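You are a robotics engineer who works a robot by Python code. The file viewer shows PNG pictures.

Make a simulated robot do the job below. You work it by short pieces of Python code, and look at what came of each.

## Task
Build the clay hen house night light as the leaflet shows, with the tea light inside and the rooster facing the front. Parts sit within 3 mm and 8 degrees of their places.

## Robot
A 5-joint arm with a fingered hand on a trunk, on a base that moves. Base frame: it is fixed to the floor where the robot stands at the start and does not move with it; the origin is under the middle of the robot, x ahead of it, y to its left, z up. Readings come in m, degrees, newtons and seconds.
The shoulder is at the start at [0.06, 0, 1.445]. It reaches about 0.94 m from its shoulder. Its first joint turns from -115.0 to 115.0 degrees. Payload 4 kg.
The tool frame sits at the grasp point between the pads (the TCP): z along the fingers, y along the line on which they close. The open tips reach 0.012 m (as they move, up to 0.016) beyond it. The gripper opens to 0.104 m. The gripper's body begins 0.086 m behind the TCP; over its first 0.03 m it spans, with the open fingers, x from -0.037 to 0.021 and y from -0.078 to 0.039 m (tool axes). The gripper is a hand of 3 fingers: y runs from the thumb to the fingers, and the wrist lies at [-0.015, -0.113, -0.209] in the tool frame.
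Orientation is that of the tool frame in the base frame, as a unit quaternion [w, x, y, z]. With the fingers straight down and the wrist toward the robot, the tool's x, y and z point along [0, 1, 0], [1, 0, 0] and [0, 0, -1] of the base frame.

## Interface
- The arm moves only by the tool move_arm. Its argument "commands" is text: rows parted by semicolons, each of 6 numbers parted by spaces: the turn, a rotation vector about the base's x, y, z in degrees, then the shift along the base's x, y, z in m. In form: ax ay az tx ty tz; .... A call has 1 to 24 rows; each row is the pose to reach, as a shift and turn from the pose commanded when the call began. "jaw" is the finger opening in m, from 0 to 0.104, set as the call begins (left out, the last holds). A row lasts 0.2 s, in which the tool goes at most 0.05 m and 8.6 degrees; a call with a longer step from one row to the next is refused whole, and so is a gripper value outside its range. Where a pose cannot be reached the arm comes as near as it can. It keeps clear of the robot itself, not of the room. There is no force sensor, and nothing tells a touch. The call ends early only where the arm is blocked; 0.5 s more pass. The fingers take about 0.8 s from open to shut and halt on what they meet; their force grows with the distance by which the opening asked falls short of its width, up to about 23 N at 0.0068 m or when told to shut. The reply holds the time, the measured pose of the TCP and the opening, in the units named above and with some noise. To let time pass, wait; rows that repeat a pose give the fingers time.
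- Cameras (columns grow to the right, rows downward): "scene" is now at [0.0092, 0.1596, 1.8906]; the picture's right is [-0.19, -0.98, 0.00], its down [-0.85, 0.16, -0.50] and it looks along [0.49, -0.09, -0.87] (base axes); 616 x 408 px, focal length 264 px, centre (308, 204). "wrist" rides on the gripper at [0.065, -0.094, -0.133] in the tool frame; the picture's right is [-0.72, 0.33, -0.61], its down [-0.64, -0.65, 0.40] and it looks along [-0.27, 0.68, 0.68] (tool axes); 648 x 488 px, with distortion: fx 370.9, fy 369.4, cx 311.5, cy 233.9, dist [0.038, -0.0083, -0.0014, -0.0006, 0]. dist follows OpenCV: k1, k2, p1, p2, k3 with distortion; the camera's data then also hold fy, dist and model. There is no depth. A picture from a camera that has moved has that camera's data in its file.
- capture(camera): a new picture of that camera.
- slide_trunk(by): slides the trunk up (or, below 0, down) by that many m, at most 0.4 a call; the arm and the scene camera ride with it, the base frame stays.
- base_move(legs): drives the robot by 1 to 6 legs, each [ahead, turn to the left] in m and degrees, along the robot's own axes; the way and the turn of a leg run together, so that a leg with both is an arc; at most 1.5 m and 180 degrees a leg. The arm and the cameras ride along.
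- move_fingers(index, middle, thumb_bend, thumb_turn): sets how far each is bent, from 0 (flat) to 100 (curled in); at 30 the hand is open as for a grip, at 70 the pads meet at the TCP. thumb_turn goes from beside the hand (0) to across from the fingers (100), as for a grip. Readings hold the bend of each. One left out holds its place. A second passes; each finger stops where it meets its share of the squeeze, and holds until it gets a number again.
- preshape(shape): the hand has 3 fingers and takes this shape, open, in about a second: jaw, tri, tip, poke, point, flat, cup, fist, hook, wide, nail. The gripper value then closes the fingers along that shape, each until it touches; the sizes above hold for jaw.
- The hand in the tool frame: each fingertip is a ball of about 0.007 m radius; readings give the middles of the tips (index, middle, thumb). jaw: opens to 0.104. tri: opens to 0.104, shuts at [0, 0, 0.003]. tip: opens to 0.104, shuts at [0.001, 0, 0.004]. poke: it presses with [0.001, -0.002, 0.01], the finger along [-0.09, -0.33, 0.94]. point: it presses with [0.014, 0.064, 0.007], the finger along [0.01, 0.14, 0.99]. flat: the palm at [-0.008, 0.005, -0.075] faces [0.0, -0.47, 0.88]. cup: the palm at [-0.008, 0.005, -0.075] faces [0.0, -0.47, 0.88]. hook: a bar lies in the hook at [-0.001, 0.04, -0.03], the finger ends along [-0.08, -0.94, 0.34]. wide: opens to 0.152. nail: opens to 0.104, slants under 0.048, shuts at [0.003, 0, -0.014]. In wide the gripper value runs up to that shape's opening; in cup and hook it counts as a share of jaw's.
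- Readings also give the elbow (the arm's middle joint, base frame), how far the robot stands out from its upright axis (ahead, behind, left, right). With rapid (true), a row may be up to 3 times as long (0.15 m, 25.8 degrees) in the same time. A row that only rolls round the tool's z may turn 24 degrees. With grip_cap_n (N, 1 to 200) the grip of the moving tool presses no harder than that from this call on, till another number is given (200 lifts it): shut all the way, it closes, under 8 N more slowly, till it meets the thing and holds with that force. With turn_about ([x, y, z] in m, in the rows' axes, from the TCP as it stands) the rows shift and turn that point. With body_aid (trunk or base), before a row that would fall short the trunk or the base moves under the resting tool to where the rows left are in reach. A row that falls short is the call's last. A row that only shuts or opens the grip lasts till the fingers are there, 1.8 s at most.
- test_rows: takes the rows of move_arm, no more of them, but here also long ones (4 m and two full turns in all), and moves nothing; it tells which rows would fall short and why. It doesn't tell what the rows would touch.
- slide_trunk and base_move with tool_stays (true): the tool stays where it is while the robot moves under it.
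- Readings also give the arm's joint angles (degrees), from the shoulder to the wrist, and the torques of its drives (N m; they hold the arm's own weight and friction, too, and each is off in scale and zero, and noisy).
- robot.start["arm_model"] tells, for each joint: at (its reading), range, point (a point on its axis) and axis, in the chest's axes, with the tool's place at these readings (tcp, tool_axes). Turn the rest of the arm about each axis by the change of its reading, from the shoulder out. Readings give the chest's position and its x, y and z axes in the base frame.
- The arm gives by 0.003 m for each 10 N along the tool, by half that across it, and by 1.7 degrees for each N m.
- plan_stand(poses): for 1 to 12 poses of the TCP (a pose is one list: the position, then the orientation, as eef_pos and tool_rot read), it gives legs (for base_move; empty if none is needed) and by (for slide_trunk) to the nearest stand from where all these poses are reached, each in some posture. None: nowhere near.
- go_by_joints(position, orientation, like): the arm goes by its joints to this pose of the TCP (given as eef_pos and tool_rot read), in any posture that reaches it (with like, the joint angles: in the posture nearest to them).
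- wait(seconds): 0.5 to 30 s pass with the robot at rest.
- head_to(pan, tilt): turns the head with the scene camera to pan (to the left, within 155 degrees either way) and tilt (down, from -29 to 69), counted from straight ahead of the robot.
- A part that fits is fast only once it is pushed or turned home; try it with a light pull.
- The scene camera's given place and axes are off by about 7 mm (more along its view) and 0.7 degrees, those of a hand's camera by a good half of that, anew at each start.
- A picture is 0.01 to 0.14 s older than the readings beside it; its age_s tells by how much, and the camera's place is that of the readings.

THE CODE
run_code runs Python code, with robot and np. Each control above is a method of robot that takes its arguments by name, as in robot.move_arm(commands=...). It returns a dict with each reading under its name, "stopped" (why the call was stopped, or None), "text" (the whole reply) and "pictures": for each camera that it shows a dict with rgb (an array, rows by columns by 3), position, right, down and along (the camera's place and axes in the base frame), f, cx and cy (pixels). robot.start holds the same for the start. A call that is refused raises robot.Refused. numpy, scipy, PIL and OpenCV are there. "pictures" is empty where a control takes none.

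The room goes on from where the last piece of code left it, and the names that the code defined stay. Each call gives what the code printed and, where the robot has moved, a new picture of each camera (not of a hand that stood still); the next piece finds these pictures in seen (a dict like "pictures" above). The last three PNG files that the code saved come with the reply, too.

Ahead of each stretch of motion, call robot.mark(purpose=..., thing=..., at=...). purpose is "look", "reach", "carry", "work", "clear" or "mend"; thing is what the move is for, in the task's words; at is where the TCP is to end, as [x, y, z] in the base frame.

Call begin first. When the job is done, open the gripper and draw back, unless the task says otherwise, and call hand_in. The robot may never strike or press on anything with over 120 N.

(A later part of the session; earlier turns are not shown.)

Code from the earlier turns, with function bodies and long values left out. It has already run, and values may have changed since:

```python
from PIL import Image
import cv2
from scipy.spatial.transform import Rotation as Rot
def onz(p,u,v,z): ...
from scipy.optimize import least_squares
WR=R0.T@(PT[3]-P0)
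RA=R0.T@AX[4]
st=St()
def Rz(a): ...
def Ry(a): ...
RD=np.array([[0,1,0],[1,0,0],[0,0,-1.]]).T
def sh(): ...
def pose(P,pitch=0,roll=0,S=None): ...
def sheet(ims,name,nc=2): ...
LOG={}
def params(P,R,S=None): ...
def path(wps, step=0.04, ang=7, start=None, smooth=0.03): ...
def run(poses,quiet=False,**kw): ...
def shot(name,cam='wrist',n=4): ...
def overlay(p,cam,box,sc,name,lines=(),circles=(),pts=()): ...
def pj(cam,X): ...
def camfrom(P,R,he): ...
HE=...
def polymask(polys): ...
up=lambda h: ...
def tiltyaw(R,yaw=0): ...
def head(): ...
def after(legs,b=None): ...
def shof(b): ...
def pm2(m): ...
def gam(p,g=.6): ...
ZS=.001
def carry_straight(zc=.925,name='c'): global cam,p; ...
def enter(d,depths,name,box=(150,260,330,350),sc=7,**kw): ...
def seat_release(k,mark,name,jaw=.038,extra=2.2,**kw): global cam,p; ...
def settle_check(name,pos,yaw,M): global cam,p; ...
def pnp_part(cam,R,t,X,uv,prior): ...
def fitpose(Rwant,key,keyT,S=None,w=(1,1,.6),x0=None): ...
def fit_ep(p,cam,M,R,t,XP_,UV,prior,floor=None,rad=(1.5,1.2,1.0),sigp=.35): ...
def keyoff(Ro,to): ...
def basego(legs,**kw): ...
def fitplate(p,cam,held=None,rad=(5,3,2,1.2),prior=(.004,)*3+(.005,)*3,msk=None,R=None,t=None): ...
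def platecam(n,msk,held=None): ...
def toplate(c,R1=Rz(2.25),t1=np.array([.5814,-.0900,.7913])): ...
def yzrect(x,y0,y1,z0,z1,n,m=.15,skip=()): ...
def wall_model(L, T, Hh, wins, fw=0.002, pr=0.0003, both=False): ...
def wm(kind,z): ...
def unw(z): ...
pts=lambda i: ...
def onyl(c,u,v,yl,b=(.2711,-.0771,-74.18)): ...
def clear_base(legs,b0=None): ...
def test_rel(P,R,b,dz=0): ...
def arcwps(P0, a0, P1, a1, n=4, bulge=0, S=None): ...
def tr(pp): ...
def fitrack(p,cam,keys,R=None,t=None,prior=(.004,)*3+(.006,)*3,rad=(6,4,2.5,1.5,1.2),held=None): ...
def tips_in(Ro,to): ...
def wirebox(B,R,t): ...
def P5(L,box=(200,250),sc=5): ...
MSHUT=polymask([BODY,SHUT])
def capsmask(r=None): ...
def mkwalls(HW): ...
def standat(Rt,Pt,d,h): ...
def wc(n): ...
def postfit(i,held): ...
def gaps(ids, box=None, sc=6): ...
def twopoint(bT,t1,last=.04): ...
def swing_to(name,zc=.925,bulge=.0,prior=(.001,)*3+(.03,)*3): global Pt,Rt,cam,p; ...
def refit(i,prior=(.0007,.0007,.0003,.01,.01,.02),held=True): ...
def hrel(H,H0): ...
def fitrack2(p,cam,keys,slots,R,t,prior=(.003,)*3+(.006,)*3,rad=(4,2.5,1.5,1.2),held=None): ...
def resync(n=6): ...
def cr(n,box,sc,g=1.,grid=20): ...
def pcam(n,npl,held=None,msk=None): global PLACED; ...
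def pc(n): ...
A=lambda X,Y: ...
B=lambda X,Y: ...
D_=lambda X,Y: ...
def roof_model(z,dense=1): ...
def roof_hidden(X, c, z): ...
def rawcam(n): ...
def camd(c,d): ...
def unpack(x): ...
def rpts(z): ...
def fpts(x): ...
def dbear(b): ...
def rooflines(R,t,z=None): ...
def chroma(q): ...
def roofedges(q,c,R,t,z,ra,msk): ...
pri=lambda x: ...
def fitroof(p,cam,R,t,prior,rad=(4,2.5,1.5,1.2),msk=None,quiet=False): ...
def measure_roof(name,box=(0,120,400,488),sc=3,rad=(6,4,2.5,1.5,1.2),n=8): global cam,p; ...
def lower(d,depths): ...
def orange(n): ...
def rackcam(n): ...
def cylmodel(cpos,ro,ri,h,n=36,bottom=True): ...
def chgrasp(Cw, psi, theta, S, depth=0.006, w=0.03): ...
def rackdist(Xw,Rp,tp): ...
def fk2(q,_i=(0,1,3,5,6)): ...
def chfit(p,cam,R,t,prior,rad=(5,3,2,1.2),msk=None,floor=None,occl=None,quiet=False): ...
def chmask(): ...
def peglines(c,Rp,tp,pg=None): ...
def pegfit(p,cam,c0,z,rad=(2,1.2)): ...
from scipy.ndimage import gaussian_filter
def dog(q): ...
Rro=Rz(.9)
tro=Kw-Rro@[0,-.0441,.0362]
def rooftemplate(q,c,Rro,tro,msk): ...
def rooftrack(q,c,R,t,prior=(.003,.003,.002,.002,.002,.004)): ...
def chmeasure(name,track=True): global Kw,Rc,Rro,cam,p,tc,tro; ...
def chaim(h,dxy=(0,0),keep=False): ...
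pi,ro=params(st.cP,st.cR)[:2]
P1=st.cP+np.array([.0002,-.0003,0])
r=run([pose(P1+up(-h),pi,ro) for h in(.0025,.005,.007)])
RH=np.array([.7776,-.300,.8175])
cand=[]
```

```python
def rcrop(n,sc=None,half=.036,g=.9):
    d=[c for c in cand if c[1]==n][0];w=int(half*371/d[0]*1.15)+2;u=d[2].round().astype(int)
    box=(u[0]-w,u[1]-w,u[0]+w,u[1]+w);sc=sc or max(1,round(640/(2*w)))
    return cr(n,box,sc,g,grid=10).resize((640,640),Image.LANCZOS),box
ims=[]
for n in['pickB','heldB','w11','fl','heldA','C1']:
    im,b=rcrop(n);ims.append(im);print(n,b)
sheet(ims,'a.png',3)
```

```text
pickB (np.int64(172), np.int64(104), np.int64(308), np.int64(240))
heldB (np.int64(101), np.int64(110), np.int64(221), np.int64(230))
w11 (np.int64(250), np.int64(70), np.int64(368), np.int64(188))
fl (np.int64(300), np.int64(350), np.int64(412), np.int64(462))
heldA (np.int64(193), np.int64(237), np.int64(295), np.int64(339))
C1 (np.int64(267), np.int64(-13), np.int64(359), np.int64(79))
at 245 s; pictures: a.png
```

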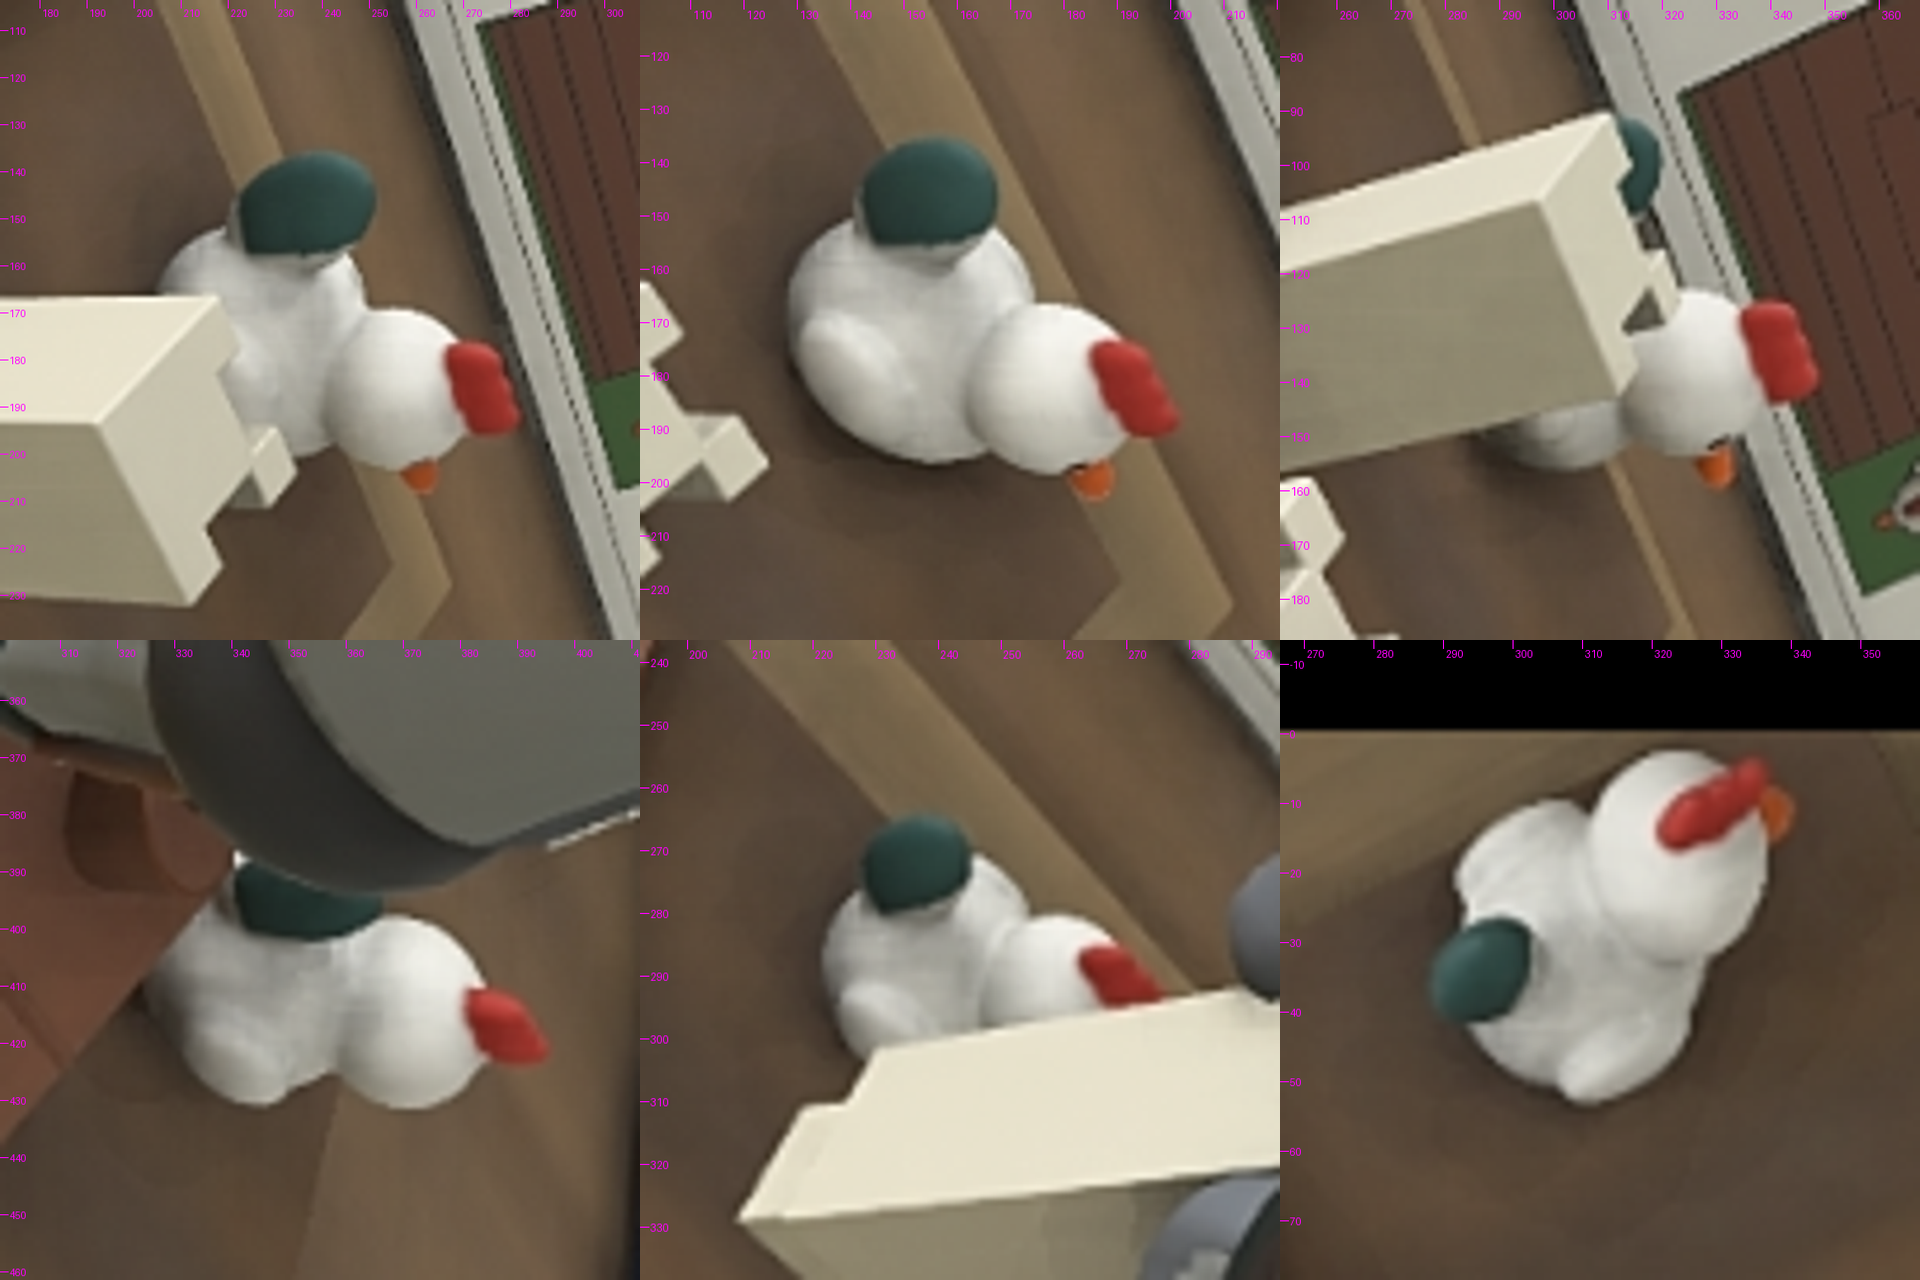

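```python
def rparts(m):
    # m in mm/deg -> list of (centre, A) in the rooster frame (x forward, z up, origin peg axis on the base plane)
    E=lambda c,r,pitch=0,yaw=0:(np.array(c)/1000,Rz(yaw)@Ry(pitch)@np.diag(np.abs(r))/1000)
    return [E([0,0,m[0]],m[1:4]),E([m[4],0,m[5]],[m[6]]*3),
            E([m[7],m[8],m[9]],m[10:13],m[13]),E([m[7],-m[8],m[9]],m[10:13],m[13]),
            E([m[14],0,m[15]],m[16:19],m[19]),E([m[20],0,m[21]],[m[22],m[23],m[23]]),
            E([m[24]-m[28],0,m[25]-m[29]],[m[26],m[27],m[30]]),E([m[24],0,m[25]],[m[26],m[27],m[30]]),E([m[24]+m[28],0,m[25]-m[31]],[m[26],m[27],m[30]])]
M0=np.array([11,17,13.5,12, 10,30,9.7, -2,12,13, 9,3.5,6,0, -17,24,6,4,9,-25, 21,30,4,2.3, 10,42,3,2,3.7,1,4,1.])
MS=np.array([3,3,3,3, 3,3,1, 3,3,3, 3,1.5,3,15, 4,4,3,2,3,20, 3,3,1.5,1, 3,3,1,1,1,1.5,1.5,1.5])
def contour(c,A,cp,n):
    q=np.linalg.solve(A,cp-c);d=np.linalg.norm(q);w=q/d;e1=np.cross(w,[0,0,1.]);e1/=np.linalg.norm(e1);e2=np.cross(w,e1)
    t=np.arange(n)*2*np.pi/n;U=np.outer(np.cos(t),e1)+np.outer(np.sin(t),e2)
    return c+(w/d+np.sqrt(1-1/d**2)*U)@A.T,(np.outer(-np.sin(t),e1)+np.outer(np.cos(t),e2))@A.T
NP_=[56,40,28,28,32,12,12,12,12]
def rcontours(parts,cp,vis=True,grow=1.03):
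    o=[contour(c,A,cp,n) for (c,A),n in zip(parts,NP_)];X=np.vstack([a for a,_ in o])
    if not vis:return X
    T=np.vstack([b for _,b in o]);T/=np.linalg.norm(T,axis=1)[:,None];idx=np.repeat(np.arange(len(parts)),NP_);ok=X[:,2]>.002;inner=np.zeros(len(X),bool)
    for i,(c,A) in enumerate(parts):
        Ai=np.linalg.inv(A*grow);a=(X-c)@Ai.T;d=(cp-X)@Ai.T;t=-(a*d).sum(1)/(d*d).sum(1)
        ok&=(idx==i)|(np.linalg.norm(a+d*t.clip(0,1)[:,None],axis=1)>1)
        if i<4: inner|=(idx!=i)&(np.linalg.norm(a+d*t[:,None],axis=1)<1)
    return X,T,ok,idx,inner
OCC={'pickB':[[(150,164),(220,164),(224,176),(238,200),(230,235),(150,235)]],'w11':[[(240,100),(312,86),(316,110),(324,124),(317,143),(300,149),(240,165)]],
     'fl':[[(290,340),(420,340),(420,390),(372,396),(345,392),(322,418),(290,440)]],'heldA':[[(228,299),(300,287),(300,345),(200,345)]]}
RV=['pickB','heldB','w11','fl','heldA','C1','cs','ca','y2s','ch0','y1s','h4']
RCAM={n:camfrom(LOG[n]['P'],LOG[n]['R'],HE) for n in RV}
RMASK={n:(polymask([np.array(x) for x in OCC[n]]) if n in OCC else np.full((488,648),255,np.uint8)) for n in RV}
x=np.r_[M0,777.2,-290,-88,np.zeros(2*len(RV))];x0=x.copy();SG=np.r_[MS,3,3,3,np.full(2*len(RV),1.5)]
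rpose=lambda x:(Rz(x[34]),np.array([x[32]/1000,x[33]/1000,.787]))
def shiftcam(c,s):
    c=dict(c);Rr=Rot.from_rotvec((-c['down']*s[0]+c['right']*s[1])/371).as_matrix()
    for k in('right','down','along'):c[k]=Rr@c[k]
    return c
def showr(x,names,fn,pts=None):
    ims=[]
    for n in names:
        i=RV.index(n);c=shiftcam(RCAM[n],x[35+2*i:37+2*i]);R_,t_=rpose(x);X,T,ok,_,_=rcontours(rparts(x),R_.T@(c['position']-t_))
        d=[k for k in cand if k[1]==n][0];w=int(.036*371/d[0]*1.15)+2;u=d[2].round().astype(int);box=(u[0]-w,u[1]-w,u[0]+w,u[1]+w)
        ims.append(overlay(LOG[n],c,box,max(1,round(640/(2*w))),None,pts=X[ok]@R_.T+t_).resize((640,640),Image.LANCZOS))
    sheet(ims,fn,3)
showr(x,RV[:6],'a.png')
```

```text
at 245 s; pictures: a.png
```

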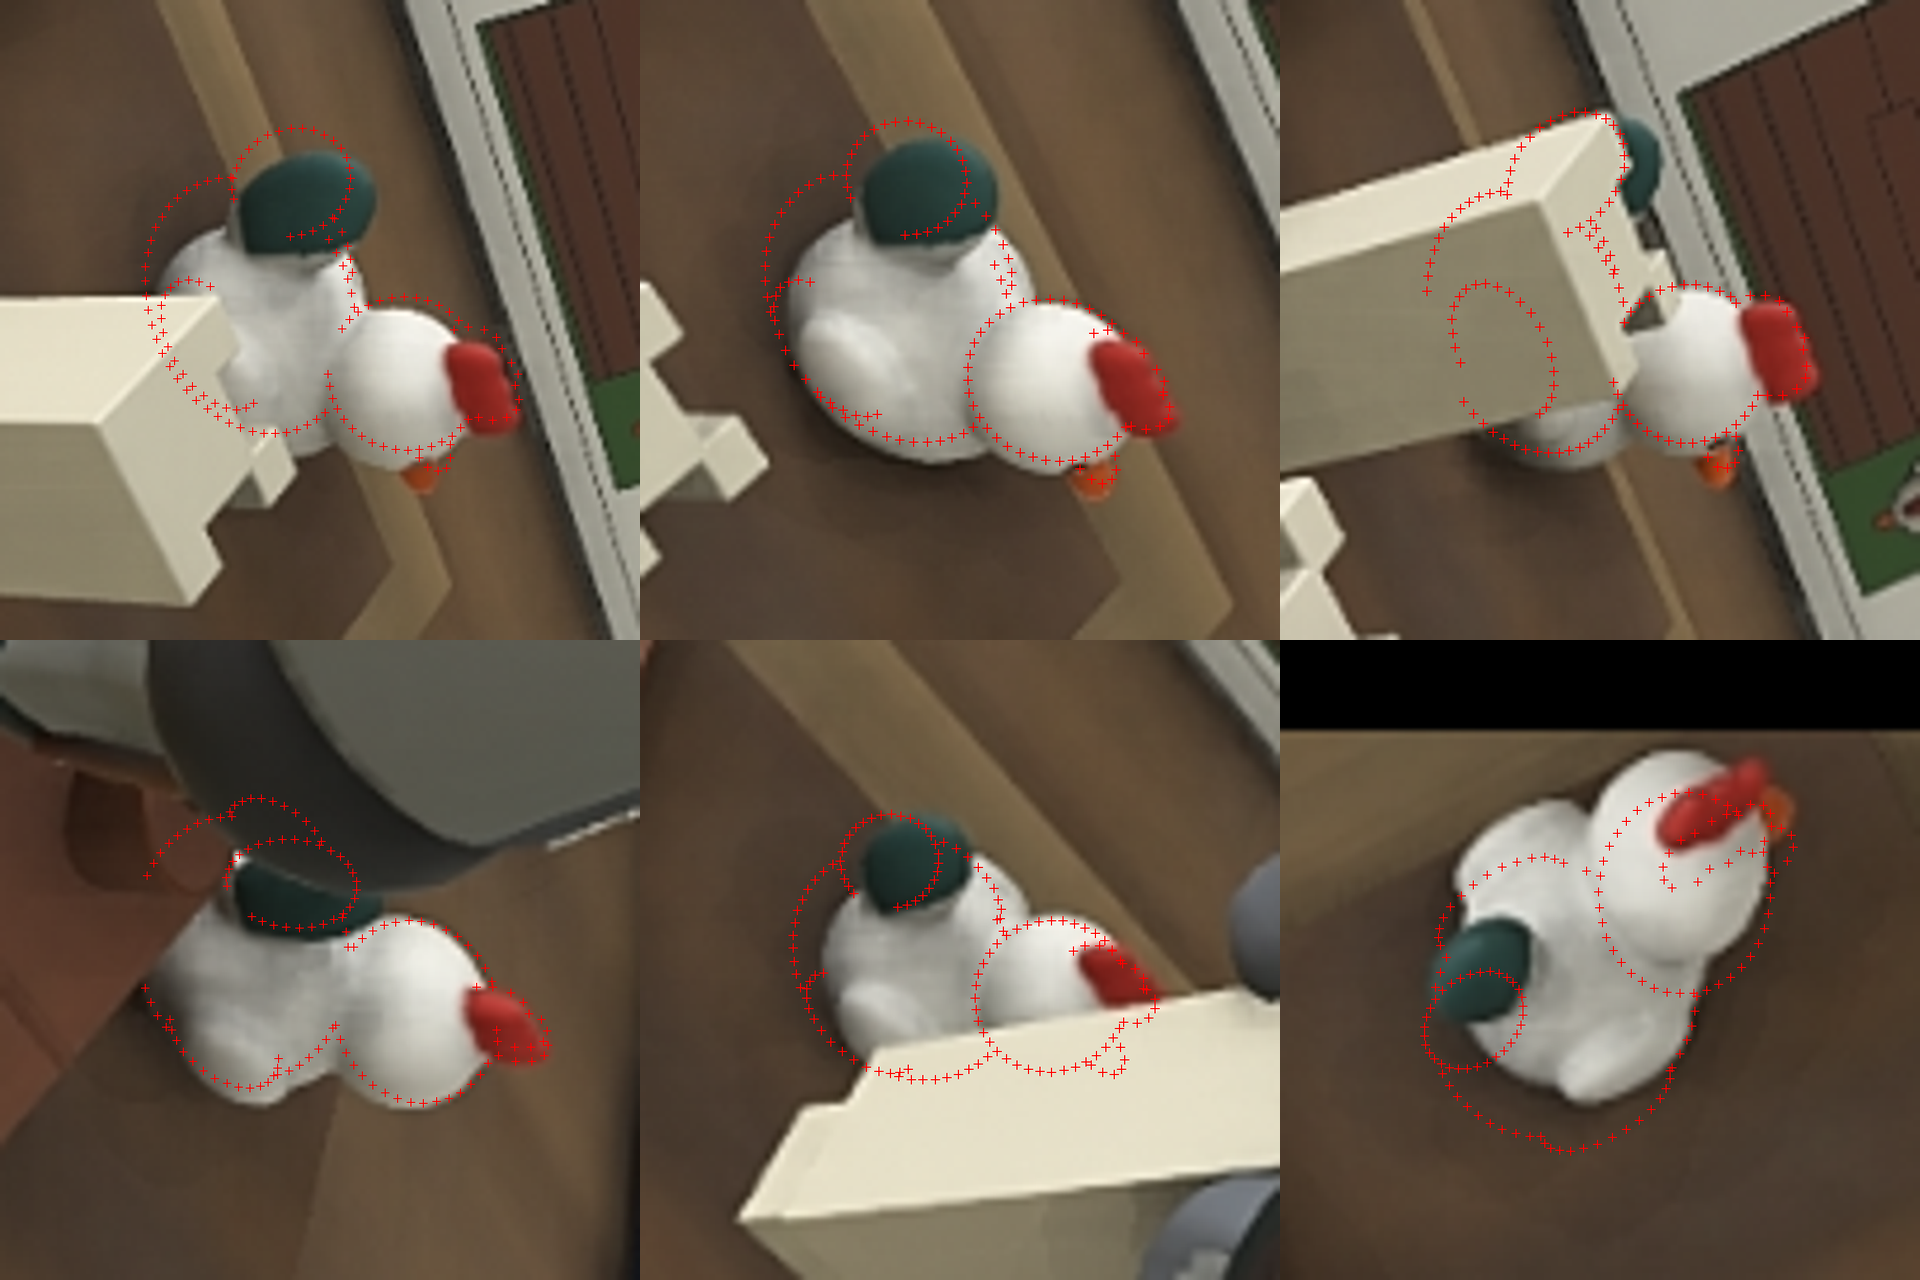

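```python
sg=lambda a:1/(1+np.exp(-np.clip(a,-30,30)))
def rlabels(rgb):
    a=rgb.astype(float);R,G,B=a[...,0],a[...,1],a[...,2];s=R+G+B+1
    green=sg(((G-R)/s-.015)/.012)*sg((400-s)/30)
    hot=sg(((R-G)/s-.2)/.025);orange=hot*sg(((G-B)/s-.085)/.015);red=hot-orange
    white=sg((.068-(R-B)/s)/.008)*sg((s-230)/25)*(1-green)*(1-hot)
    return np.stack([white,green,red,orange],-1)
LAB=np.array([0,0,0,0,1,3,2,2,2])
def rrender(parts,o,D,soft):
    # o: camera in the rooster frame, D unit rays; soft in m
    al=[];dep=[]
    for c,A in parts:
        Ai=np.linalg.inv(A);a=Ai@(o-c);d=D@Ai.T;dd=(d*d).sum(1);t=-(d@a)/dd;q=a+d*t[:,None];r=np.linalg.norm(q,axis=1)+1e-9
        g=np.linalg.norm((q/r[:,None])@Ai,axis=1);al.append(sg((1-r)/g/soft));dep.append(t-np.sqrt(np.maximum(1-r*r,1e-4)/dd))
    al=np.array(al);dep=np.array(dep);out=np.zeros((len(D),4))
    for i in range(len(parts)):
        v=al[i].copy()
        for j in range(len(parts)):
            if j==i:continue
            if LAB[j]==LAB[i]: 
                if j<i: v*=1-al[j]
            else: v*=1-al[j]*sg((dep[i]-dep[j])/(soft*1.5))
        out[:,LAB[i]]+=v
    return out
def rays_of(c,uv):
    K=np.array([[c['f'],0,c['cx']],[0,c['fy'],c['cy']],[0,0,1.]]);xy=cv2.undistortPoints(uv[:,None].astype(float),K,np.array(c['dist']))[:,0]
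    d=np.c_[xy,np.ones(len(xy))];return d/np.linalg.norm(d,axis=1)[:,None]
cmat=lambda c:np.stack([c['right'],c['down'],c['along']],1)
def rwindow(q,c,parts,R_,t_,msk,grow=6,blur=.7):
    X=rcontours(parts,R_.T@(c['position']-t_),False)@R_.T+t_;m_=np.zeros((488,648),np.uint8);uv=pj(c,X).round().astype(np.int32);k=0
    for n in NP_: cv2.fillConvexPoly(m_,cv2.convexHull(uv[k:k+n]),255);k+=n
    m_=cv2.dilate(m_,cv2.getStructuringElement(cv2.MORPH_ELLIPSE,(2*grow+1,)*2))&msk
    vv,uu=np.nonzero(m_);L=gaussian_filter(rlabels(q['rgb']),(blur,blur,0))
    return rays_of(c,np.c_[uu,vv]),L[vv,uu]
import time;t0=time.time()
for blur,grow in((1.8,7),(1.,4),(.5,3)):
    R_,t_=rpose(x);data=[]
    for i,n in enumerate(RV):
        c=shiftcam(RCAM[n],x[35+2*i:37+2*i]);d,L=rwindow(LOG[n],c,rparts(x),R_,t_,RMASK[n],grow,blur);s=slice(None,None,3 if blur>1.5 else 2 if len(d)>2000 else 1)
        data.append((d[s],L[s],np.linalg.norm(c['position']-t_)/371*np.hypot(blur,.6)/1.7))
    def f(x):
        R_,t_=rpose(x);pa=rparts(x);o=[]
        for i,n in enumerate(RV):
            c=shiftcam(RCAM[n],x[35+2*i:37+2*i]);d,L,so=data[i];o.append(((rrender(pa,R_.T@(c['position']-t_),d@cmat(c).T@R_,so)-L)/.3).ravel())
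        return np.r_[np.concatenate(o),(x-x0)/SG]
    from scipy.sparse import lil_matrix
    def jac(x):
        f0=f(x);J=np.zeros((len(f0),len(x)))
        for k in range(35):
            y=x.copy();y[k]+=.02;J[:,k]=(f(y)-f0)/.02
        ends=np.cumsum([0]+[d[1].size for d in data])
        for a in(0,1):
            y=x.copy();y[35+a::2]+=.02;df=(f(y)-f0)/.02
            for i in range(len(RV)):J[ends[i]:ends[i+1],35+2*i+a]=df[ends[i]:ends[i+1]];J[ends[-1]+35+2*i+a,35+2*i+a]=1/1.5
        return J
    for it in range(4):
        f0=f(x);J=jac(x);w=1/np.sqrt(1+f0**2);w[-len(x):]=1;Hs=(J*w[:,None]).T@J;x=x-np.linalg.solve(Hs,(J*w[:,None]).T@f0)
    print(round(time.time()-t0),np.sqrt(np.mean(f(x)**2))*.3)
print(x[:35].round(1));print(np.sqrt(np.diag(np.linalg.inv(Hs)))[:35].round(1));print(x[35:].round(1))
showr(x,RV[:6],'a.png');showr(x,RV[6:],'b.png')
```

```text
12 0.05690304699987416
29 0.06886181602957102
46 0.0793763325818733
[  10.    16.4   10.9   10.6    6.8   27.9   10.2   -1.8    6.    13.6   12.4   10.1    8.1    2.   -18.7   24.8    6.2    4.6   11.   -19.4   21.4
   26.1    2.1    2.     7.2   37.6    4.3    2.5    2.7   -2.9    4.5   -2.9  778.2 -294.5  -87.2]
[0.4 0.1 0.2 0.2 0.1 0.3 0.  0.1 0.7 0.3 0.4 0.8 0.3 2.1 0.1 0.3 0.  0.1 0.1 0.5 0.1 0.3 0.2 0.1 0.1 0.4 0.1 0.  0.1 0.4 0.1 0.4 0.2 0.3 0.1]
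[-0.7  1.5 -0.1  0.1  1.9 -1.2 -0.5  0.5  0.7 -0.8 -1.4 -3.1 -2.4 -0.5 -2.4 -0.7 -4.6 -0.4 -0.1 -0.5 -2.9 -1.  -0.7 -0.3]
at 245 s; pictures: a.png, b.png
```

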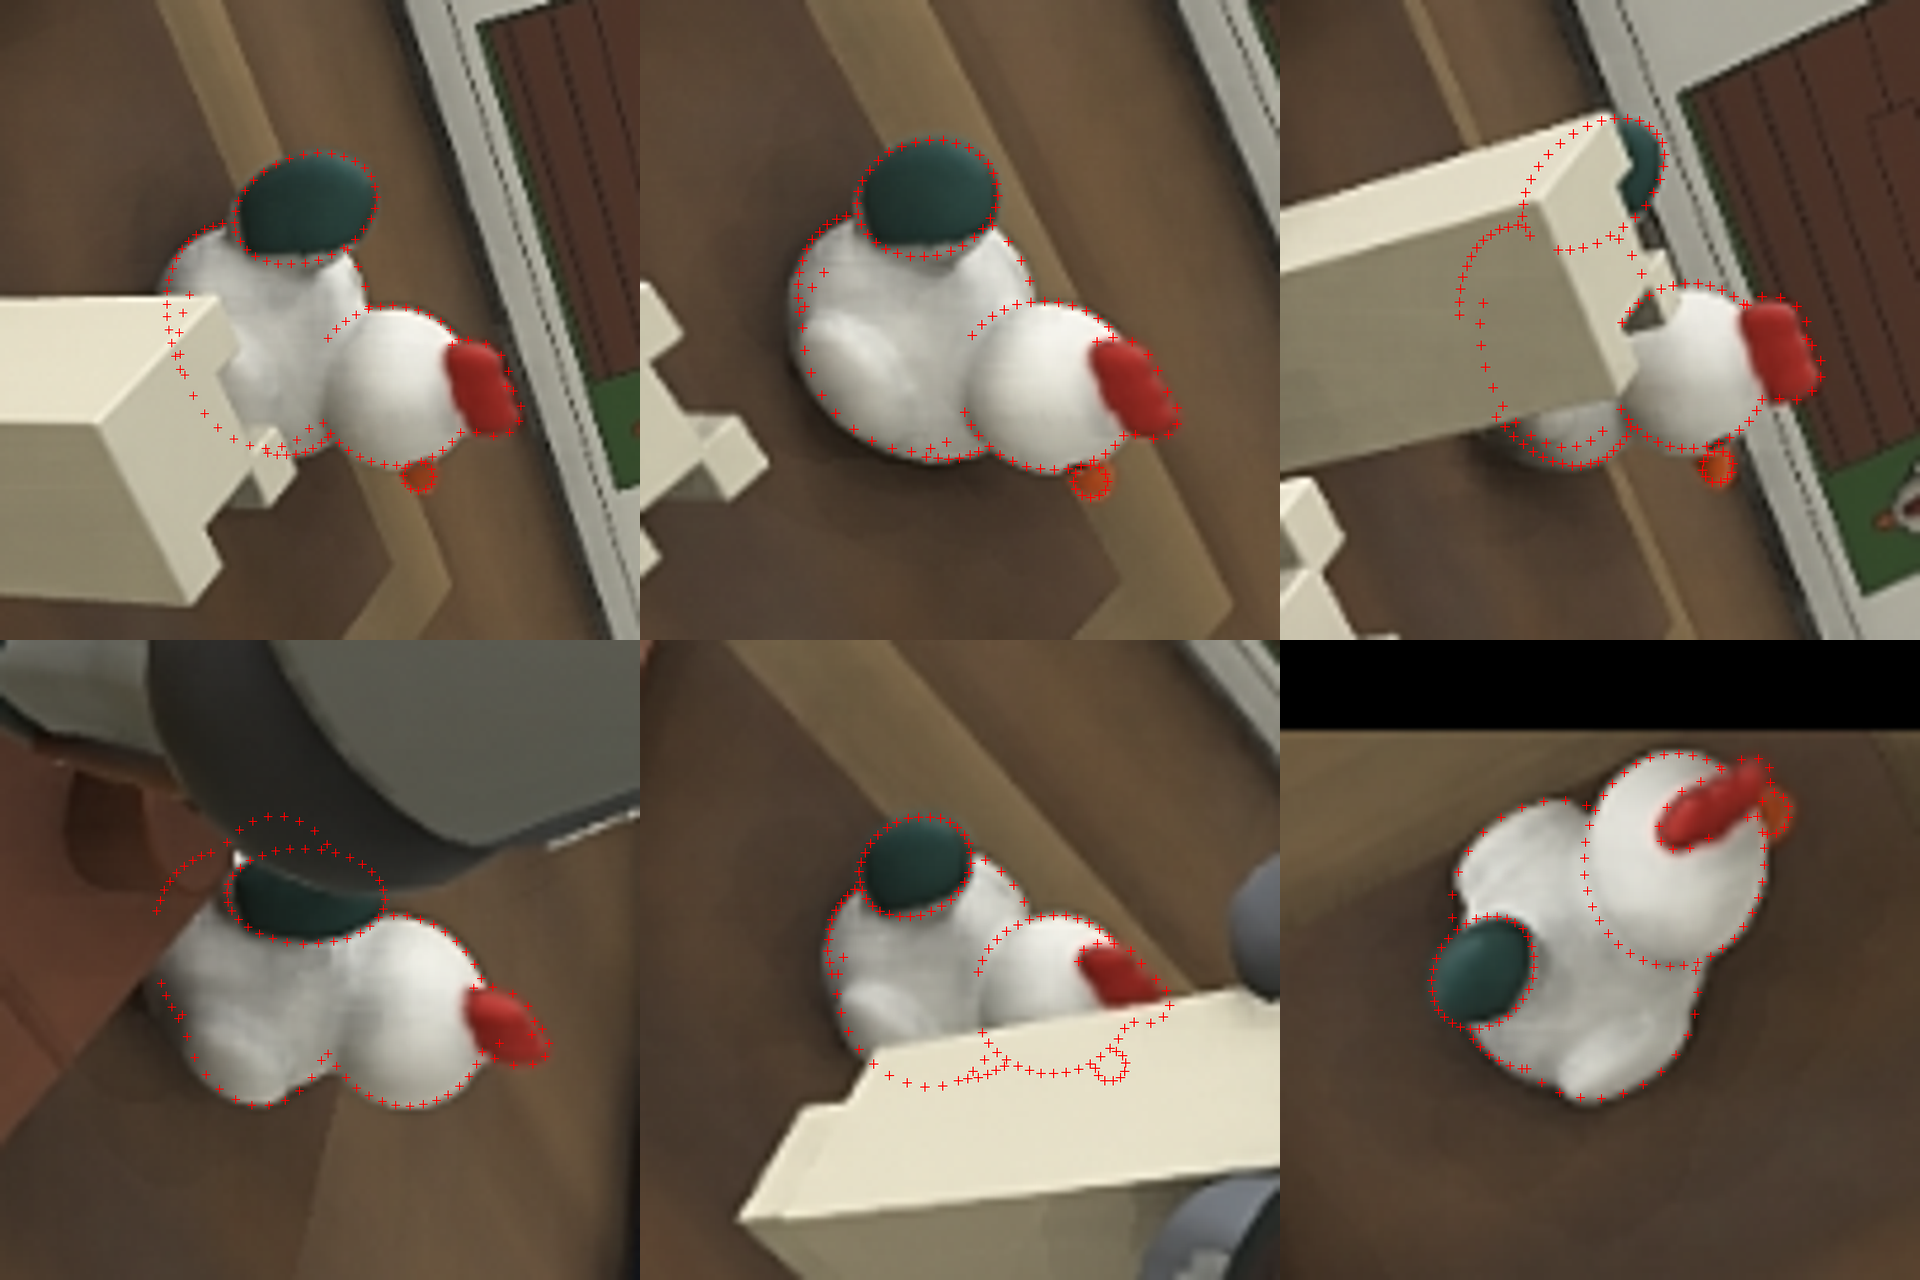

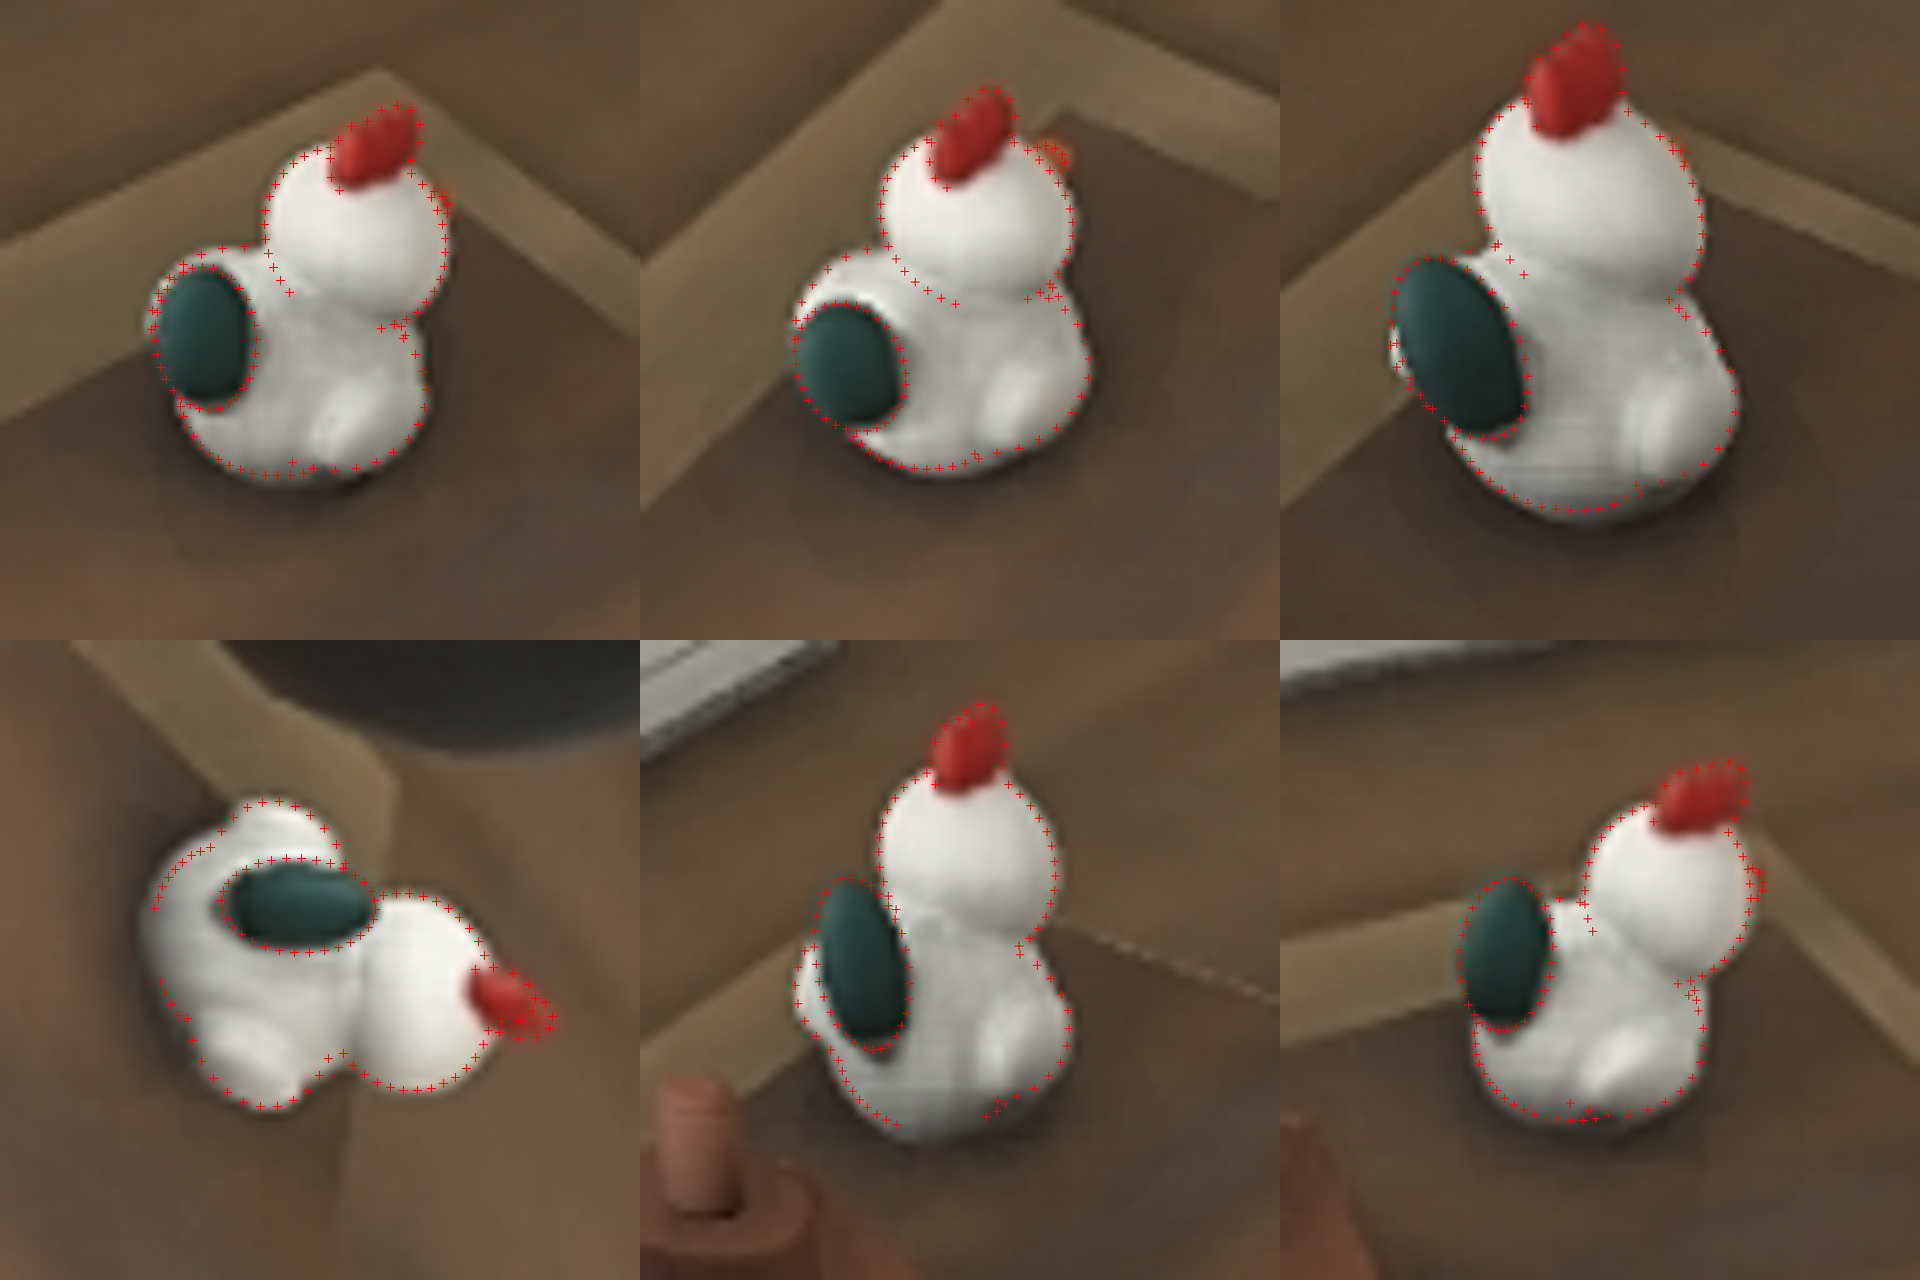

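```python
XR=x.copy();PV=-np.degrees(np.arctan2(RA[1],RA[2]))
OFFH=np.array([-.0025,0,.0035])
def vpose(pt,psi,S=None,offT=OFFH):
    R=Rz(psi)@Ry(-PV)@RD
    if abs((R@RA)[2]+1)>1e-3: R=Rz(psi)@Ry(PV)@RD
    P=np.array(pt)-R@offT;pi,ro,off,az=params(P,R,S);return P,R,pi,ro,az
HW=np.array([.7785,-.3013,.816]);HP=st.tp0+st.Rp0@np.array([-.027,-.085,ZS+.029])
for legs in([[0,-83]],[[.02,-83]],[[.03,-85]]):
    b=after(legs);S=shof(b)+up(-.17);print(legs,b.round(3),clear_base(legs))
    for nm,pt,psi in(('pick',HW,-87.5),('place',HP,182.25),('over',HP+up(.05),182.25)):
        P,R,pi,ro,az=vpose(pt,psi,S);print('  ',nm,P.round(3),round(pi,1),round(ro,1),'j1',round(b[2]-az,1),'reach %.3f'%np.linalg.norm(P+R@WR-S),(R@RA).round(3),R[:,1].round(2))
print(st.C,head(),sh())
```

```text
[[0, -83]] [  0.313   0.174 -40.314] [0.38  0.647 0.092]
   pick [ 0.781 -0.303  0.819] -37.0 38.2 j1 8.9 reach 0.664 [-0. -0. -1.] [ 0.03 -0.8  -0.6 ]
   place [ 0.556 -0.18   0.824] -37.0 115.9 j1 21.6 reach 0.405 [-0.  0. -1.] [-0.8  -0.03 -0.6 ]
   over [ 0.556 -0.18   0.874] -37.0 115.9 j1 21.6 reach 0.380 [-0.  0. -1.] [-0.8  -0.03 -0.6 ]
[[0.02, -83]] [  0.331   0.175 -40.314] [0.372 0.647 0.074]
   pick [ 0.781 -0.303  0.819] -37.0 36.9 j1 10.3 reach 0.654 [-0. -0. -1.] [ 0.03 -0.8  -0.6 ]
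   place [ 0.556 -0.18   0.824] -37.0 113.1 j1 24.4 reach 0.398 [-0.  0. -1.] [-0.8  -0.03 -0.6 ]
   over [ 0.556 -0.18   0.874] -37.0 113.1 j1 24.4 reach 0.373 [-0.  0. -1.] [-0.8  -0.03 -0.6 ]
[[0.03, -85]] [  0.34    0.174 -42.314] [0.369 0.647 0.06 ]
   pick [ 0.781 -0.303  0.819] -37.0 36.5 j1 8.7 reach 0.648 [-0. -0. -1.] [ 0.03 -0.8  -0.6 ]
   place [ 0.556 -0.18   0.824] -37.0 112.0 j1 23.4 reach 0.394 [-0.  0. -1.] [-0.8  -0.03 -0.6 ]
   over [ 0.556 -0.18   0.874] -37.0 112.0 j1 23.4 reach 0.369 [-0.  0. -1.] [-0.8  -0.03 -0.6 ]
[0.3129 0.1744 1.4452] 42.68607305736992 [0.357  0.2151 1.4452]
at 245 s; pictures: none, as the robot has not moved
```

```python
pi,ro=params(st.cP,st.cR)[:2];P0_=st.cP.copy()
robot.mark(purpose='clear',thing='chimney',at=(P0_+up(.04)).round(4).tolist())
r=run([pose(P0_+up(h),pi,ro) for h in(.0015,.002,.004,.016,.04)],jaw=.036)
print(r['fingertips'],r['width'])
p=shot('cr',n=5);cam=camfrom(st.cP,st.cR,HE)
Rro,tro=rooftrack(p,cam,Rro,tro+up(.0015));Kw=tro+Rro@[0,-.0441,.0362]
Rc,tc,Pp=chfit(p,cam,np.eye(3),Kw,(.002,.002,.001,.06,.06,1e-4),rad=(3,2,1.5,1.2))
print('lean',np.degrees(Rc[:2,2]).round(2),'off',((tc-Kw)*1000).round(2))
overlay(gam(p,.8),cam,(180,270,340,420),7,'a.png',pts=Pp,lines=peglines(cam,Rro,tro,np.array([0,-.0441,.0362]))[:1])
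```

```text
t 246.4 P [ 0.5835 -0.1357  0.9514] err mm [0.2369 1.4662 2.1942] rot [ 0.02 -0.1  -0.13] w 0.0374 q [103.7  73.2 119.8 -51.1  24.2] chest 1.4451
[[0.0062, 0.0243, 0.0042], [-0.0115, 0.0255, 0.0033], [-0.0003, -0.0263, 0.0032]] 0.0374
 roof track n 11226 corr 0.93 d [-0.1  -0.16 -0.37] [-0.08  0.28 -0.  ] sd [0.02 0.06 0.18]
 chimney n 65 med px 0.08 d mm [-0.25 -0.91 -0.26] deg [ 0.56  0.1  -0.  ] sd [0.04 0.27 0.55] [0.3  0.19 0.01]
lean [ 0.1  -0.56] off [-0.28 -0.74 -0.25]
at 246 s; pictures: scene, wrist, a.png
```

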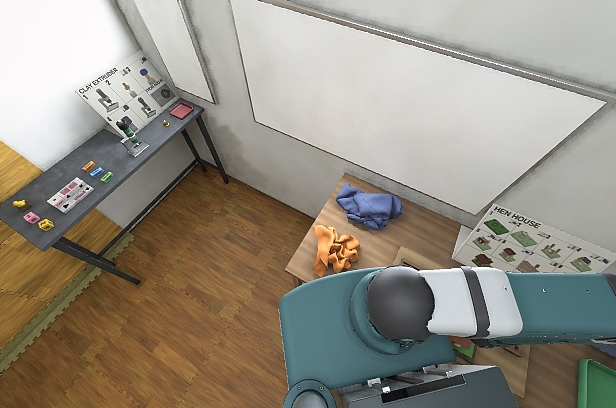

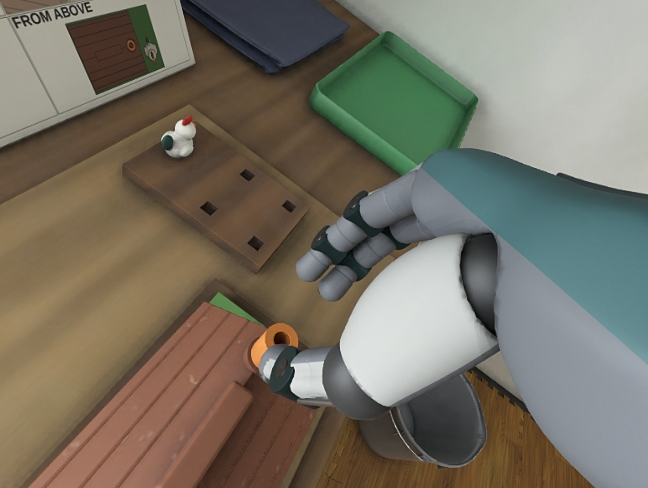

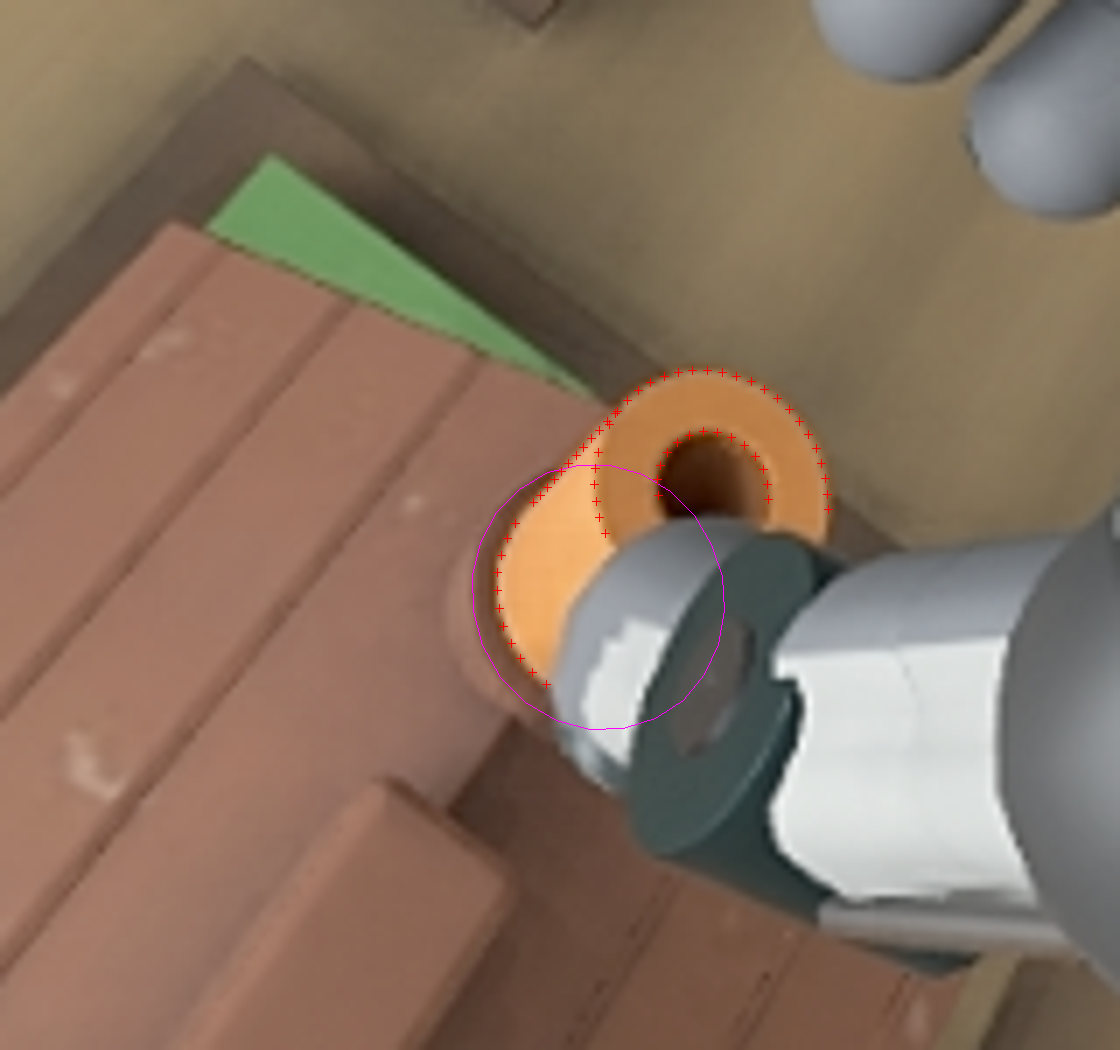

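```python
robot.mark(purpose='reach',thing='rooster',at=[.781,-.303,.819])
Pm,Rm,pi,ro,az=vpose([.665,-.215,1.03],-87.5);print(Pm,pi,ro,head()-az)
pp=path([(st.cP+[.012,-.014,.03],-10,26),(Pm,pi,ro)],step=.04,ang=7.5);print(len(pp),tr(pp))
r=run(pp)
legs=[[.02,-83]];print(after(legs),clear_base(legs))
r=basego(legs,tool_stays=True);print(params(st.P,st.R))
p=shot('k0',n=5)
```

```text
[ 0.6676 -0.217   1.0328] -37.002363809197874 29.897165791624445 100.28890730140536
7 every row is in reach
t 248.3 P [ 0.6679 -0.2153  1.0341] err mm [0.3105 1.6953 1.3048] rot [ 0.08  0.14 -0.04] w 0.0374 q [100.2  67.   79.2  34.   30. ] chest 1.4451
[  0.3314   0.1743 -40.3139] [0.373 0.646 0.074]
stopped None False chest [0.3317 0.1755 1.4449] -40.18 sh [0.3775 0.1368 1.4449]
t 260.4 P [ 0.6704 -0.2147  1.0329] err mm [0. 0. 0.] rot [-0.02  0.03  0.02] w 0.0374 q [14.1 59.8 98.4 22.  33.1] chest 1.4449
(np.float64(-37.13371278241246), np.float64(33.24168528990226), np.float64(-0.04067919499140455), np.float64(-54.18561676164679))
at 260 s; pictures: scene, wrist
```

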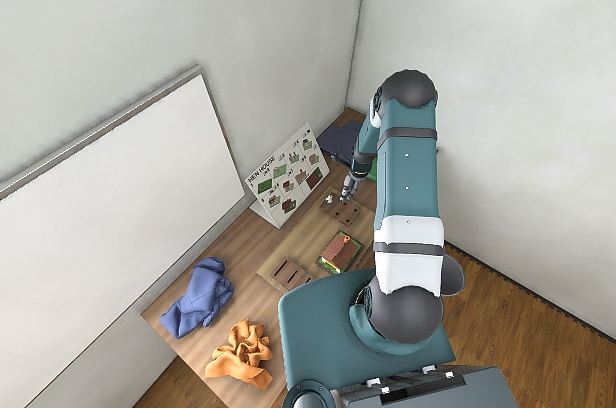

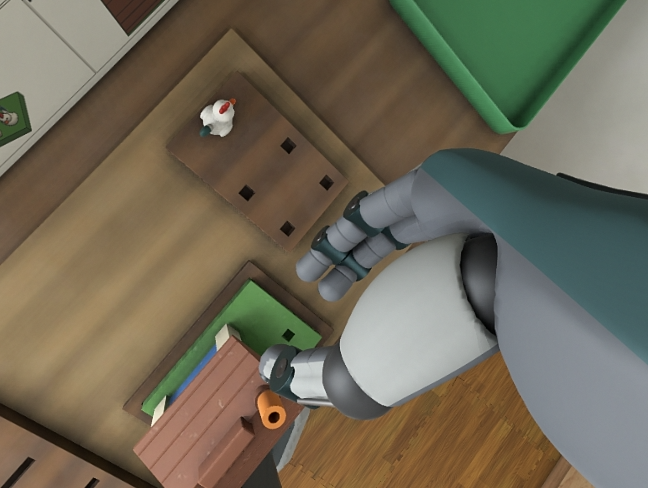

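```python
cam=camfrom(st.cP,st.cR,HE)
def rfit(q,c,R,t,prior,msk,m=None,sched=((1.8,7),(.9,4),(.5,3)),piv=(.007,0,.029),quiet=False):
    pa=rparts(XR if m is None else m);prior=np.array(prior,float);piv=np.array(piv);z=np.zeros(6)
    def ap(z):
        R_=Rot.from_rotvec(z[3:]).as_matrix()@R;return R_,t+z[:3]+R@piv-R_@piv
    for blur,grow in sched:
        d,L=rwindow(q,c,pa,*ap(z),msk,grow,blur);D=d@cmat(c).T;so=np.linalg.norm(c['position']-t)/371*np.hypot(blur,.6)/1.7
        def f(z):
            R_,t_=ap(z);e=((rrender(pa,R_.T@(c['position']-t_),D@R_,so)-L)/.3).ravel();return np.r_[np.sign(e)*np.sqrt(2*(np.sqrt(1+e*e)-1)),z/prior]
        o=least_squares(f,z,x_scale=1e-3,max_nfev=12);z=o.x
    sd=np.sqrt(np.diag(np.linalg.inv(o.jac.T@o.jac)))
    if not quiet:print(' rooster d mm',(z[:3]*1000).round(2),'deg',np.degrees(z[3:]).round(2),'sd',(sd[:3]*1000).round(2),np.degrees(sd[3:]).round(2),'rms %.3f'%(np.sqrt(np.mean(o.fun**2))*.3))
    return ap(z)
def rpts(c,R,t,m=None):
    X,T,ok,_,_=rcontours(rparts(XR if m is None else m),R.T@(c['position']-t));return X[ok]@R.T+t
FULL=np.full((488,648),255,np.uint8)
Rk,tk=rfit(p,cam,*rpose(XR),(.004,.004,.001,.01,.01,.06),FULL);print(tk,tiltyaw(Rk),'head',tk+Rk@[.0068,0,.0285])
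overlay(p,cam,(180,80,260,160),10,'a.png',pts=rpts(cam,Rk,tk))
print('leaflet foot',onz(cam,0,177,.762),onz(cam,100,83,.762),onz(cam,178,0,.762))
so=[(288.5,145.5),(326.5,183),(246.5,193),(287,229)]
print([onz(cam,*u,.787).round(4) for u in so])
```

```text
rooster d mm [ 3.34  0.16 -1.49] deg [ 0.01 -0.45 -0.58] sd [0.1  0.17 0.77] [0.35 0.24 0.27] rms 0.065
[ 0.7818 -0.2943  0.7855] [  0.35  -0.36 -87.76] head [ 0.7819 -0.3011  0.814 ]
leaflet foot [ 0.8827 -0.1136  0.762 ] [ 0.8855 -0.2432  0.762 ] [ 0.893  -0.3614  0.762 ]
[array([ 0.7123, -0.332 ,  0.787 ]), array([ 0.652 , -0.3336,  0.787 ]), array([ 0.7097, -0.2613,  0.787 ]), array([ 0.6497, -0.2632,  0.787 ])]
at 260 s; pictures: a.png
```

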